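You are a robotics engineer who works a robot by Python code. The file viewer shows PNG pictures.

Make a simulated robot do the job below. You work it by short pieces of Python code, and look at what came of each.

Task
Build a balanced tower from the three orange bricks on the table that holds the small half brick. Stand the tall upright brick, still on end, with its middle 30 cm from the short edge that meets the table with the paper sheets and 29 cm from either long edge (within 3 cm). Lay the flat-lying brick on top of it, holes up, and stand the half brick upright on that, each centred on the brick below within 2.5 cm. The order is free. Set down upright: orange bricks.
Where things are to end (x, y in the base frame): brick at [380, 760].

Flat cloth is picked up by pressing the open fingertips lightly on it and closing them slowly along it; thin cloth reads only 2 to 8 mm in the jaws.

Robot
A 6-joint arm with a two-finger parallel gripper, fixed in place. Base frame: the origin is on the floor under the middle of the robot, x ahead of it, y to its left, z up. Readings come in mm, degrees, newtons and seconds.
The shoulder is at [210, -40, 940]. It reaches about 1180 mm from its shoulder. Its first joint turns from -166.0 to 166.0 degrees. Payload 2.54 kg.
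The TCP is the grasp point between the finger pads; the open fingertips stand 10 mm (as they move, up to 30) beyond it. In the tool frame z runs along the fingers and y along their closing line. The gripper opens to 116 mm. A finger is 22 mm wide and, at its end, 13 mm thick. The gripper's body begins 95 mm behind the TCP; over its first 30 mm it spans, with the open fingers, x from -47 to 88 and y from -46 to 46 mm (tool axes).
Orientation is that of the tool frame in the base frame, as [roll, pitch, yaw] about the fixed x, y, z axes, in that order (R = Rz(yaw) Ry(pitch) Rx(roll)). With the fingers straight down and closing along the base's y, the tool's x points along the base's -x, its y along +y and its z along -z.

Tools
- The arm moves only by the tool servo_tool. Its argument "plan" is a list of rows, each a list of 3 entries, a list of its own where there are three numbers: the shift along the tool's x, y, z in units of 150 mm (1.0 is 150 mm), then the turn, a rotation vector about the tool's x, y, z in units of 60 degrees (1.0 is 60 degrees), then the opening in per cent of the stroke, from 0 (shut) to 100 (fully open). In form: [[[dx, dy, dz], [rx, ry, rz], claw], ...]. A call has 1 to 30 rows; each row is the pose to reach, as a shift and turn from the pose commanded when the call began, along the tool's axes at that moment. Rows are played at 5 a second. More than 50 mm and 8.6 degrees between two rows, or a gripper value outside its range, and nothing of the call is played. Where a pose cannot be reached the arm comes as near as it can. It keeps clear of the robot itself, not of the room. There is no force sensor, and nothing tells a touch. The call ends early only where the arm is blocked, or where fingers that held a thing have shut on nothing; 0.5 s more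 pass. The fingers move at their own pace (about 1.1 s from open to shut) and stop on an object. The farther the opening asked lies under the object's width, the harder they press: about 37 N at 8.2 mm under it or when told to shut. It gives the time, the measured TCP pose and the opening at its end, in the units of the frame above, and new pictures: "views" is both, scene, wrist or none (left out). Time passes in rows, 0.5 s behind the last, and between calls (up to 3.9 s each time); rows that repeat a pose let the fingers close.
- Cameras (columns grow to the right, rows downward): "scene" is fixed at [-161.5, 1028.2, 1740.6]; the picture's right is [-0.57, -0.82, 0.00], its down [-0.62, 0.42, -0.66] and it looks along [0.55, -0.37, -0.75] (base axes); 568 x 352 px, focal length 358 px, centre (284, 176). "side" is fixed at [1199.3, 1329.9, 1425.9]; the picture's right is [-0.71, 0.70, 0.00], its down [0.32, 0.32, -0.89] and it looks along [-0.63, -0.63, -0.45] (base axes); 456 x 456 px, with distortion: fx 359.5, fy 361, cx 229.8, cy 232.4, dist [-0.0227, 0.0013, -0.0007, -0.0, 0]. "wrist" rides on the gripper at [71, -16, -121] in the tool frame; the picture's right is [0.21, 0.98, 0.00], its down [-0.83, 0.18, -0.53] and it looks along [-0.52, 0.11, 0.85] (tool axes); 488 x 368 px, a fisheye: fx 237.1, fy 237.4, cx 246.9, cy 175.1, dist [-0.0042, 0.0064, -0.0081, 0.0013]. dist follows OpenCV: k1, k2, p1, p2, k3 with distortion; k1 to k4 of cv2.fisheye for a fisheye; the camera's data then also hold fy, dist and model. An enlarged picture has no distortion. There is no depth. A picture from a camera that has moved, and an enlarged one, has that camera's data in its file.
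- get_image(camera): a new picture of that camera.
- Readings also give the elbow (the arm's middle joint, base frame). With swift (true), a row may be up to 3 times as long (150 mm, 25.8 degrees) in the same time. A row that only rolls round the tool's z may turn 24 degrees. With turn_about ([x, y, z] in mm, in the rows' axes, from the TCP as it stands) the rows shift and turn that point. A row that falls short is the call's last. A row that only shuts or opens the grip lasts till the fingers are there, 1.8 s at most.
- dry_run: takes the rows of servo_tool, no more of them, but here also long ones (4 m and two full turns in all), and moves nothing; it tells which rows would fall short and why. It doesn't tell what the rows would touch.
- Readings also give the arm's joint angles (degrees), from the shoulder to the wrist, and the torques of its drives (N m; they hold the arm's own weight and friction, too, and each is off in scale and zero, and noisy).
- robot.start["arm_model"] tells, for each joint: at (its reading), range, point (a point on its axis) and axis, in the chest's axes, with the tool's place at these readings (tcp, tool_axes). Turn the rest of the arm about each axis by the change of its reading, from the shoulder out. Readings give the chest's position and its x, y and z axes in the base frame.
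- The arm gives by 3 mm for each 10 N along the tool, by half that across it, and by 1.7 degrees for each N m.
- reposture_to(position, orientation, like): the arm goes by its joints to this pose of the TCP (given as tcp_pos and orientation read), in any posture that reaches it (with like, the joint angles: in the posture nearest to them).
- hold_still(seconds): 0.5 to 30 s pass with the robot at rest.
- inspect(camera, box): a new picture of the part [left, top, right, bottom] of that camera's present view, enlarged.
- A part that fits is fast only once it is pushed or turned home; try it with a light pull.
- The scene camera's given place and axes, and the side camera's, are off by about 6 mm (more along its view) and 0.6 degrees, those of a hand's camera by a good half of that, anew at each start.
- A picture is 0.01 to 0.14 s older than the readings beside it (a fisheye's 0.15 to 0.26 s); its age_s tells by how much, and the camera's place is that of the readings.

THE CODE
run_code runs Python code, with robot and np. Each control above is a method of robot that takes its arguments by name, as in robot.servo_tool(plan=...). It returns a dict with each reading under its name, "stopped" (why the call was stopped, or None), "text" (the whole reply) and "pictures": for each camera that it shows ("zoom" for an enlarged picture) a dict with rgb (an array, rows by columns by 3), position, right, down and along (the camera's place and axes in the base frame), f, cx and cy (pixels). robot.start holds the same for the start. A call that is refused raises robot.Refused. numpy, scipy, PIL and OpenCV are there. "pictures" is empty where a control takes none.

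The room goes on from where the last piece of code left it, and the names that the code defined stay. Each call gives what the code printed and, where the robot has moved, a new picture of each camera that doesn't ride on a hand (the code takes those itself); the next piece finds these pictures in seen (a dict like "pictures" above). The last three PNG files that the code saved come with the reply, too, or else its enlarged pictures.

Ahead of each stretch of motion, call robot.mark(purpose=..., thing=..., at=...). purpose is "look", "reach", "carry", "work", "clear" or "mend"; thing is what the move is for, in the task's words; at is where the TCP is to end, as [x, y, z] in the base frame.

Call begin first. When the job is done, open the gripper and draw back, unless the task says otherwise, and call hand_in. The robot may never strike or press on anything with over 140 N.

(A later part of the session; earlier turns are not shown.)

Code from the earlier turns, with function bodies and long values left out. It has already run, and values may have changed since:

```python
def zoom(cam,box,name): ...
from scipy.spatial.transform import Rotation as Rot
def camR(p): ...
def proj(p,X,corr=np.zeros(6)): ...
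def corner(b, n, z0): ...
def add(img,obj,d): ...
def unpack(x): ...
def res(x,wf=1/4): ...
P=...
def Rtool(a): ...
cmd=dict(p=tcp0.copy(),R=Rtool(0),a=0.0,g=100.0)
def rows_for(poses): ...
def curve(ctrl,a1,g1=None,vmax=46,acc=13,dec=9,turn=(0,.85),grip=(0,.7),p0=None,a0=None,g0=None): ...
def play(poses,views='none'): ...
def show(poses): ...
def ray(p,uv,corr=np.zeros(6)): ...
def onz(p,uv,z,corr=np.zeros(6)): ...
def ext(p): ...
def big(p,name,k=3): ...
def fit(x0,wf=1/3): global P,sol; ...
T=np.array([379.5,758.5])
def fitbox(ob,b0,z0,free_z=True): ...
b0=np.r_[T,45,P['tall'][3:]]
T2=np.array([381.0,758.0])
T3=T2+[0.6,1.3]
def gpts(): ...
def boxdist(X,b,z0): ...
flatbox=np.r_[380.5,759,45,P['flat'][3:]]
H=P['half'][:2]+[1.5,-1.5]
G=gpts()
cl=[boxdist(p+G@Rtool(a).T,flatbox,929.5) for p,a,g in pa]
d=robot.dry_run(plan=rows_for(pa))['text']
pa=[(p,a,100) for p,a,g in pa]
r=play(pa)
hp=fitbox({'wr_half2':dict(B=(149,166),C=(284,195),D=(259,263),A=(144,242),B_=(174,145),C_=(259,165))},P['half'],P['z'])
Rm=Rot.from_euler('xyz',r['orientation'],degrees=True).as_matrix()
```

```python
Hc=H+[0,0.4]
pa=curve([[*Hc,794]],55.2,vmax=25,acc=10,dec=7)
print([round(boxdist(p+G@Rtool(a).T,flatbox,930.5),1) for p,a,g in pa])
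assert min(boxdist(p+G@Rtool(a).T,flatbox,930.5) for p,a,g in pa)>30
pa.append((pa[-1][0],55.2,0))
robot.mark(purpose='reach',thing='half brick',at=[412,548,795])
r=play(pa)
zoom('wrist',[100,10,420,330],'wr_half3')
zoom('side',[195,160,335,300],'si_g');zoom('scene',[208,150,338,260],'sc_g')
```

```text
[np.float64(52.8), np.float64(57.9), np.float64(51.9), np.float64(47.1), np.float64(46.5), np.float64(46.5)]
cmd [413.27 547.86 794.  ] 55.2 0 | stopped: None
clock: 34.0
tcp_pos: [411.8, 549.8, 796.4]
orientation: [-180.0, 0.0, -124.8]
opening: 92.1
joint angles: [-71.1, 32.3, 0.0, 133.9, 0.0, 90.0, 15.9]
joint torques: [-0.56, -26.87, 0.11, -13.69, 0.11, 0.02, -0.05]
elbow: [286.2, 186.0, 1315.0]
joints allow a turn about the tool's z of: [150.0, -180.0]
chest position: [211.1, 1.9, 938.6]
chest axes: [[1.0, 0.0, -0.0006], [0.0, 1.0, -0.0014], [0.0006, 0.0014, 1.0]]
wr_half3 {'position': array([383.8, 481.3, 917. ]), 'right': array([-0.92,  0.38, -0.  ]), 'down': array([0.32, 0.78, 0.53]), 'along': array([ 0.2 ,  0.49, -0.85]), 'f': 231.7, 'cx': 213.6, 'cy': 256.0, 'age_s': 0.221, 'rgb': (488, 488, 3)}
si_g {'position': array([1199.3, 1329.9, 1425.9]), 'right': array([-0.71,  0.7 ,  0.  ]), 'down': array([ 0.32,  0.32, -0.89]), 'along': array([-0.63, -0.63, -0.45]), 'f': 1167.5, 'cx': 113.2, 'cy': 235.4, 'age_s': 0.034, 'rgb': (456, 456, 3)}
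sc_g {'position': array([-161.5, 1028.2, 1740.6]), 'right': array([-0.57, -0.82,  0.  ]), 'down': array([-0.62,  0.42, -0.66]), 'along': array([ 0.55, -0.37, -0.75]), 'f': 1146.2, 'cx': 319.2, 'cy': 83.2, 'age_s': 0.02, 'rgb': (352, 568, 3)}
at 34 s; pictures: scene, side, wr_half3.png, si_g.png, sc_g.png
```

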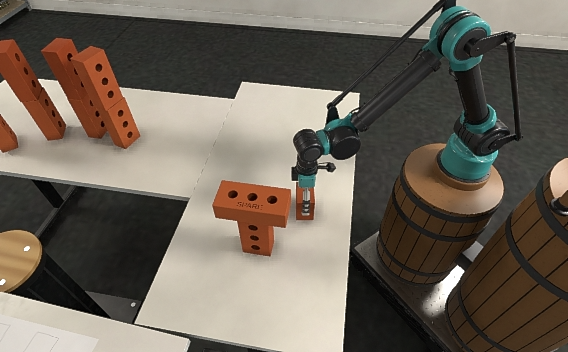

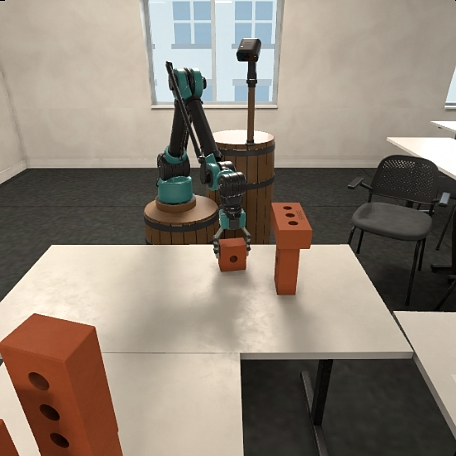

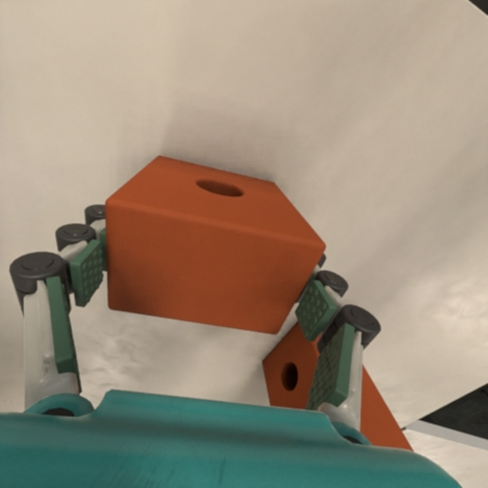

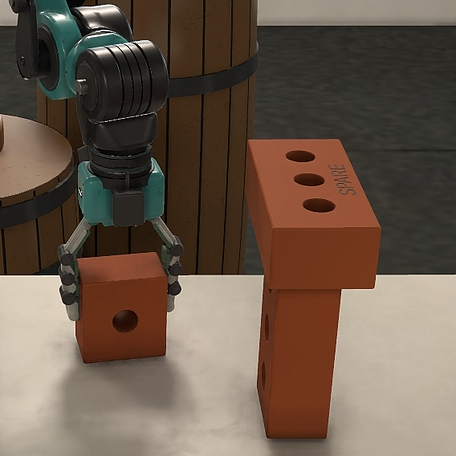

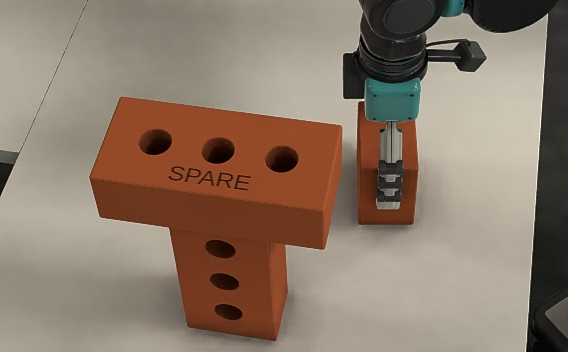

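```python
HB=np.array([[x,y,z] for x in np.linspace(-30,30,5) for y in np.linspace(-46,46,7) for z in np.linspace(-32,69,7)])
G2=np.r_[G,HB]
T4=np.array([381.8,758.8])
pa=curve([[*Hc,930],[*Hc+[6,-8],1108],[*T4,1112],[*T4,1074]],45.3,turn=(.3,.85),vmax=38,acc=9,dec=7)
for p,a,g in pa: print(p,round(a,1),round(boxdist(p+G2@Rtool(a).T,flatbox,930.7),1),round(ext(p)))
cl=[boxdist(p+G2@Rtool(a).T,flatbox,930.7) for p,a,g in pa]
d=robot.dry_run(plan=rows_for(pa))['text']; print(d)
assert 'every row' in d and min(cl)>14 and min(cl[:-3])>25
robot.mark(purpose='carry',thing='half brick',at=[381,760,1056])
r=play(pa)
zoom('wrist',[100,10,420,330],'wr_half4')
zoom('side',[240,150,350,260],'si_g');zoom('scene',[208,150,298,240],'sc_g')
```

```text
[413.27 547.86 799.1 ] 55.2 46.5 631
[413.28 547.84 812.7 ] 55.2 48.5 633
[413.34 547.76 834.81] 55.2 58.8 638
[413.5  547.55 865.41] 55.2 51.4 645
[413.81 547.13 901.3 ] 55.2 51.6 655
[414.3  546.49 937.18] 55.2 52.3 667
[414.99 545.56 973.06] 55.0 53.2 680
[ 415.94  544.29 1008.92] 54.0 54.9 695
[ 416.67  545.38 1044.69] 52.5 69.5 713
[ 415.09  559.55 1077.23] 50.7 73.3 740
[ 410.8   587.73 1098.46] 48.8 63.3 773
[ 405.2   621.8  1107.87] 47.1 54.3 804
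[ 399.21  657.09 1110.09] 45.9 52.1 833
[ 393.16  692.44 1108.92] 45.3 51.0 861
[ 388.19  721.45 1104.74] 45.3 46.8 883
[ 384.52  742.92 1097.14] 45.3 39.2 898
[ 382.42  755.18 1086.5 ] 45.3 28.6 903
[ 381.84  758.58 1077.3 ] 45.3 19.3 902
[ 381.8  758.8 1074. ] 45.3 16.0 901
every row is in reach
cmd [ 381.8  758.8 1074. ] 45.3 0.0 | stopped: None
clock: 38.3
tcp_pos: [381.0, 760.3, 1075.6]
orientation: [179.9, 0.1, -134.8]
opening: 92.1
joint angles: [-77.9, 47.5, 0.0, 77.9, 0.1, 89.7, 32.7]
joint torques: [-0.68, -36.24, 0.81, -18.36, 0.0, 0.15, 0.06]
elbow: [279.6, 280.6, 1239.2]
joints allow a turn about the tool's z of: [140.0, -200.0]
chest position: [209.8, 3.2, 939.7]
chest axes: [[1.0, 0.0001, -0.0006], [-0.0001, 1.0, -0.0021], [0.0006, 0.0021, 1.0]]
wr_half4 {'position': array([ 342. ,  697.3, 1197.9]), 'right': array([-0.84,  0.54,  0.  ]), 'down': array([0.45, 0.71, 0.54]), 'along': array([ 0.29,  0.45, -0.84]), 'f': 231.7, 'cx': 213.6, 'cy': 256.0, 'age_s': 0.211, 'rgb': (488, 488, 3)}
si_g {'position': array([1199.3, 1329.9, 1425.9]), 'right': array([-0.71,  0.7 ,  0.  ]), 'down': array([ 0.32,  0.32, -0.89]), 'along': array([-0.63, -0.63, -0.45]), 'f': 1484.6, 'cx': -42.2, 'cy': 340.8, 'age_s': 0.024, 'rgb': (456, 456, 3)}
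sc_g {'position': array([-161.5, 1028.2, 1740.6]), 'right': array([-0.57, -0.82,  0.  ]), 'down': array([-0.62,  0.42, -0.66]), 'along': array([ 0.55, -0.37, -0.75]), 'f': 1401.0, 'cx': 405.2, 'cy': 101.7, 'age_s': 0.043, 'rgb': (352, 568, 3)}
at 38 s; pictures: scene, side, wr_half4.png, si_g.png, sc_g.png
```

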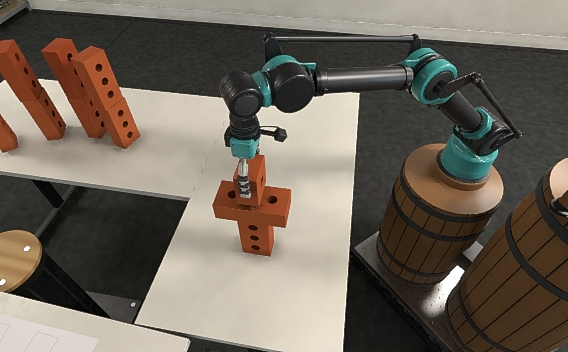

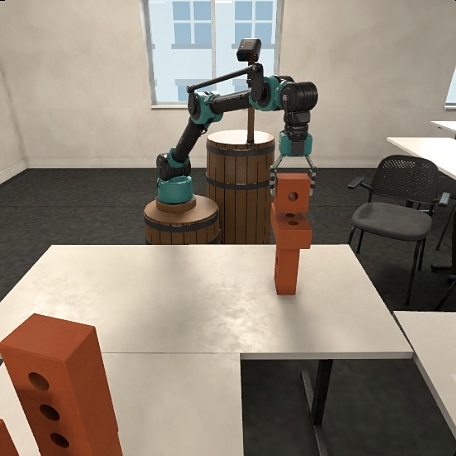

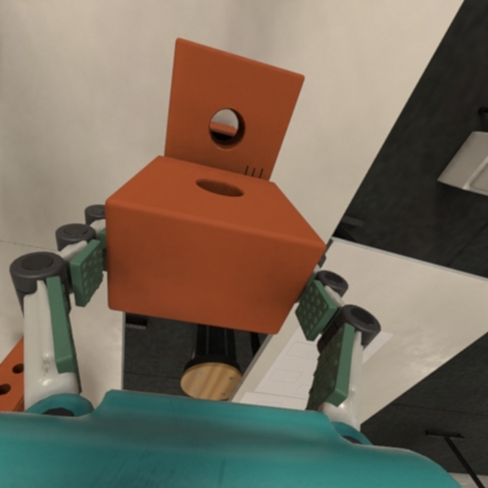

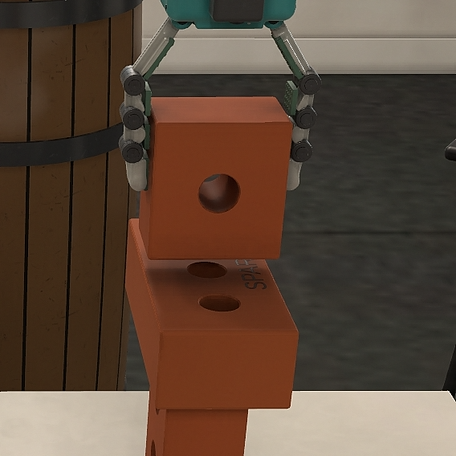

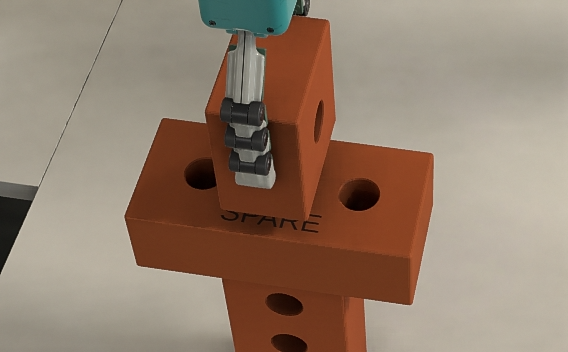

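```python
hf=fitbox({'si_g':dict(A=(155,122),D=(293,121),C=(277,96),A_=(147,259),D_=(280,259)),
           'sc_g':dict(B=(329,19),C=(298,124),D=(204,112),D_=(220,209),C_=(306,221))},np.r_[T,45,P['half'][3:]],1008)
fl=fitbox({'si_g':dict(A=(161,331),D=(299,330),B=(128,219),A_=(156,409),D_=(290,409)),
           'sc_g':dict(A=(163,118),B=(434,153),C=(418,259),D=(124,216),D_=(137,264),C_=(412,305))},np.r_[T,45,P['flat'][3:]],930)
print('offset',hf[:2]-fl[:2],'gap',hf[3]-fl[3]-P['flat'][5])
```

```text
[ 382.32  759.51   44.8  1011.12] rms 0.7043594105654846
[380.89 759.79  45.3  930.65] rms 1.5987273703835492
offset [ 1.43 -0.27] gap 22.21333681411398
at 38 s; pictures: none, as the robot has not moved
```

```python
T5=T4+[-0.9,0]
pa=[(np.r_[T5,z],45.4,0) for z in (1069.5,1063,1057.5,1054.3,1052.4)]
r=play(pa)
zoom('side',[240,150,350,260],'si_g');zoom('scene',[208,150,298,240],'sc_g')
```

```text
cmd [ 380.9  758.8 1052.4] 45.4 0 | stopped: None
clock: 39.7
tcp_pos: [379.3, 760.0, 1056.2]
orientation: [180.0, 0.0, -134.7]
opening: 92.1
joint angles: [-78.1, 46.8, 0.0, 81.5, 0.0, 89.8, 32.8]
joint torques: [-0.9, -35.13, 0.0, -15.8, 0.1, 0.26, -0.07]
elbow: [278.0, 278.4, 1246.2]
joints allow a turn about the tool's z of: [140.0, -200.0]
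chest position: [209.8, 3.0, 939.7]
chest axes: [[1.0, 0.0, -0.0005], [0.0, 1.0, -0.0019], [0.0005, 0.0019, 1.0]]
si_g {'position': array([1199.3, 1329.9, 1425.9]), 'right': array([-0.71,  0.7 ,  0.  ]), 'down': array([ 0.32,  0.32, -0.89]), 'along': array([-0.63, -0.63, -0.45]), 'f': 1484.6, 'cx': -42.2, 'cy': 340.8, 'age_s': 0.027, 'rgb': (456, 456, 3)}
sc_g {'position': array([-161.5, 1028.2, 1740.6]), 'right': array([-0.57, -0.82,  0.  ]), 'down': array([-0.62,  0.42, -0.66]), 'along': array([ 0.55, -0.37, -0.75]), 'f': 1401.0, 'cx': 405.2, 'cy': 101.7, 'age_s': 0.046, 'rgb': (352, 568, 3)}
at 40 s; pictures: scene, side, si_g.png, sc_g.png
```

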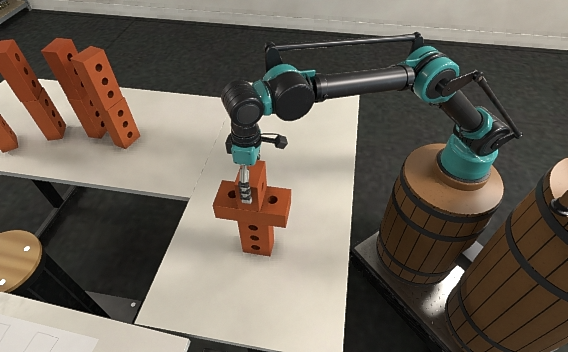

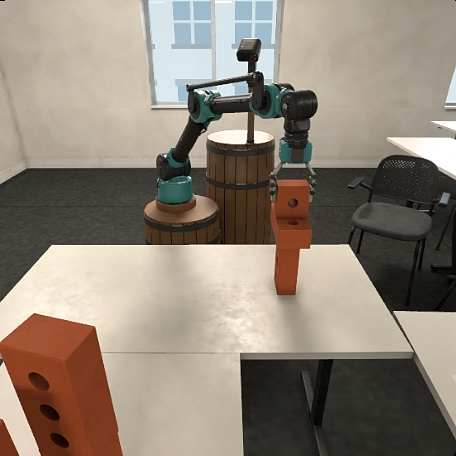

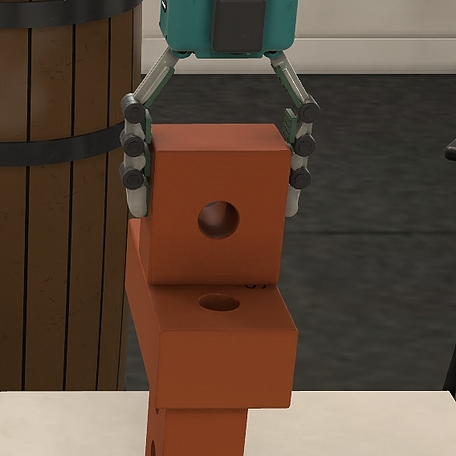

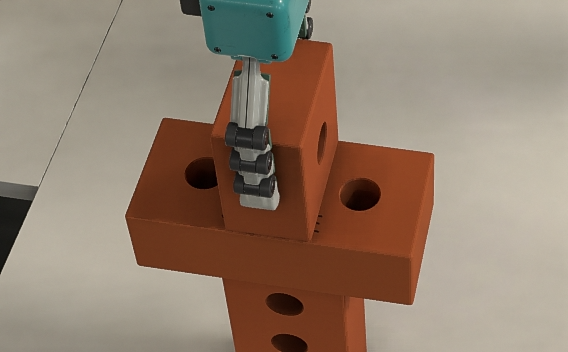

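```python
u=np.array([np.cos(np.radians(45.3)),np.sin(np.radians(45.3))])
end=np.r_[T5-170*u,1175]
pa=curve([[*T5-25*u,1135],end],45.4,g0=100,vmax=36,acc=8,dec=9)
halfbox=np.r_[380.5,759.5,45,P['half'][3:]]
cl=[boxdist(p+G@Rtool(a).T,halfbox,989) for p,a,g in pa]; print(np.array(cl),max(ext(p) for p,_,_ in pa))
d=robot.dry_run(plan=rows_for(pa))['text']; print(d)
assert 'every row' in d and min(cl)>9
robot.mark(purpose='clear',thing='half brick',at=[float(round(v)) for v in end])
r=play([(cmd['p'],45.4,100)])
assert r['opening']>112
r=play(pa)
zoom('wrist',[100,40,400,340],'wr_end')
zoom('side',[225,170,355,300],'si_end');zoom('scene',[200,155,306,261],'sc_end')
```

```text
[ 11.59  11.57  11.56  12.85  30.63  58.38  87.9  114.24 133.18 144.57 148.38] 893.8284647752674
every row is in reach
cmd [ 380.9  758.8 1052.4] 45.4 100 | stopped: None
clock: 40.4
tcp_pos: [378.3, 760.1, 1053.8]
orientation: [180.0, -0.1, -134.7]
opening: 116.2
joint angles: [-78.1, 46.8, 0.0, 81.7, 0.0, 89.9, 32.8]
joint torques: [-0.32, -36.86, 0.5, -18.62, -0.02, 0.11, -0.04]
elbow: [274.4, 276.7, 1248.3]
joints allow a turn about the tool's z of: [140.0, -200.0]
chest position: [209.8, 3.2, 939.7]
chest axes: [[1.0, 0.0, -0.0006], [0.0, 1.0, -0.0021], [0.0006, 0.0021, 1.0]]
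cmd [ 261.32  637.96 1175.  ] 45.4 100.0 | stopped: None
clock: 42.9
tcp_pos: [259.4, 639.4, 1175.9]
orientation: [180.0, 0.0, -134.7]
opening: 116.2
joint angles: [-85.9, 25.6, 0.0, 78.0, -0.1, 89.8, 40.7]
joint torques: [-0.34, -27.64, 0.9, -17.65, 0.05, 0.1, -0.03]
elbow: [223.8, 152.2, 1342.0]
joints allow a turn about the tool's z of: [130.0, -210.0]
chest position: [210.7, 1.6, 938.6]
chest axes: [[1.0, 0.0, -0.0005], [0.0, 1.0, -0.0015], [0.0005, 0.0015, 1.0]]
wr_end {'position': array([ 219.3,  577.1, 1298.8]), 'right': array([-0.84,  0.54, -0.  ]), 'down': array([0.45, 0.71, 0.53]), 'along': array([ 0.29,  0.45, -0.84]), 'f': 263.0, 'cx': 236.5, 'cy': 210.2, 'age_s': 0.203, 'rgb': (488, 488, 3)}
si_end {'position': array([1199.3, 1329.9, 1425.9]), 'right': array([-0.71,  0.7 ,  0.  ]), 'down': array([ 0.32,  0.32, -0.89]), 'along': array([-0.63, -0.63, -0.45]), 'f': 1256.5, 'cx': 16.7, 'cy': 218.7, 'age_s': 0.015, 'rgb': (456, 456, 3)}
sc_end {'position': array([-161.5, 1028.2, 1740.6]), 'right': array([-0.57, -0.82,  0.  ]), 'down': array([-0.62,  0.42, -0.66]), 'along': array([ 0.55, -0.37, -0.75]), 'f': 1189.5, 'cx': 386.9, 'cy': 69.7, 'age_s': 0.035, 'rgb': (352, 568, 3)}
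at 43 s; pictures: scene, side, wr_end.png, si_end.png, sc_end.png
```

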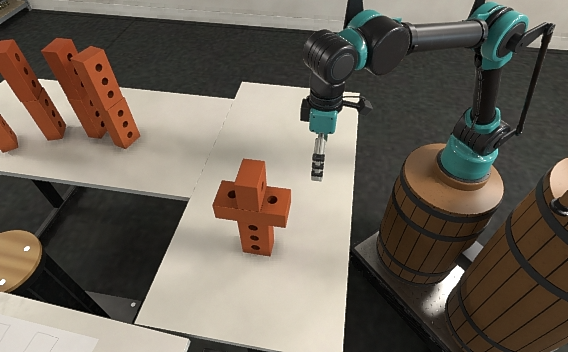

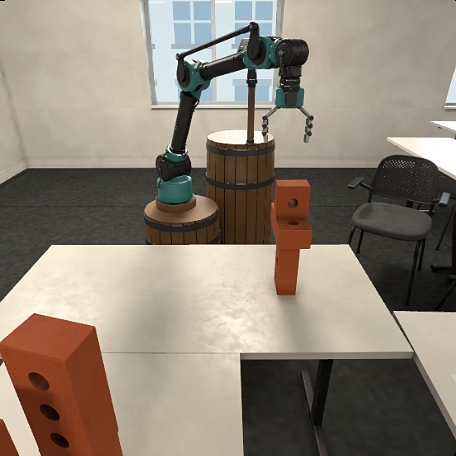

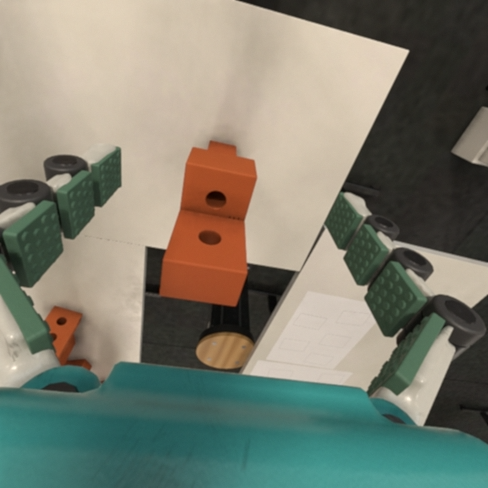

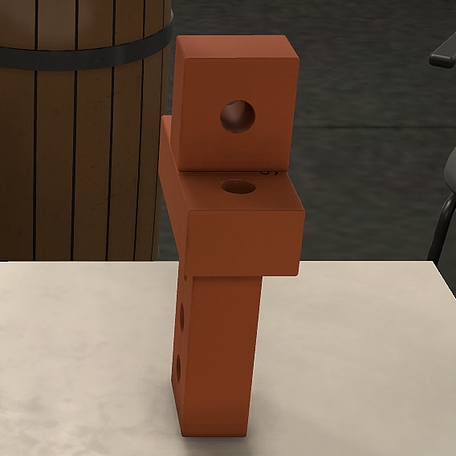

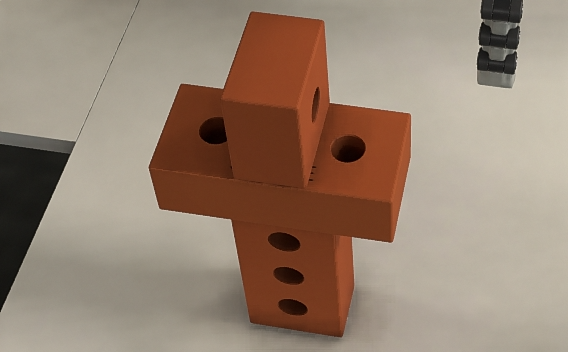

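```python
tl=fitbox({'si_end':dict(A_=(181,437),D_=(246,437)),'sc_end':dict(D_=(250,322),C_=(342,337))},b0,P['z'])
fl=fitbox({'si_end':dict(A=(189,210),D=(305,210),B=(161,115),A_=(185,276),D_=(298,276)),
           'sc_end':dict(A=(181,83),B=(411,113),C=(397,203),D=(148,167),D_=(159,208),C_=(392,242))},np.r_[T,45,P['flat'][3:]],930)
hf=fitbox({'si_end':dict(A=(184,57),D=(300,57),C=(286,35),B=(176,35),A_=(178,171),D_=(289,171)),
           'sc_end':dict(A=(251,11),B=(324,19),C=(297,107),D=(220,98),D_=(233,178),C_=(305,188))},np.r_[T,45,P['half'][3:]],990)
tb=P['table']; uu=np.array([np.cos(np.radians(tb[2])),np.sin(np.radians(tb[2]))]); vv=np.array([-uu[1],uu[0]]); dd=tl[:2]-tb[:2]
print('from short edge',tb[4]/2-dd@vv,'long edges',tb[3]/2-dd@uu,tb[3]/2+dd@uu)
print('flat-tall',np.linalg.norm(fl[:2]-tl[:2]),'half-flat',np.linalg.norm(hf[:2]-fl[:2]))
```

```text
[380.1  759.23  44.79 731.19] rms 0.14869475930956805
[380.98 760.04  45.29 930.96] rms 1.2206391429963654
[380.81 760.13  44.99 991.07] rms 0.5938494990794332
from short edge 299.8375788384058 long edges 288.49726322071535 290.494344307094
flat-tall 1.1930772578461277 half-flat 0.19296237883744508
at 43 s; pictures: none, as the robot has not moved
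```

Request:
hand_in()

```text
Handed in.
```

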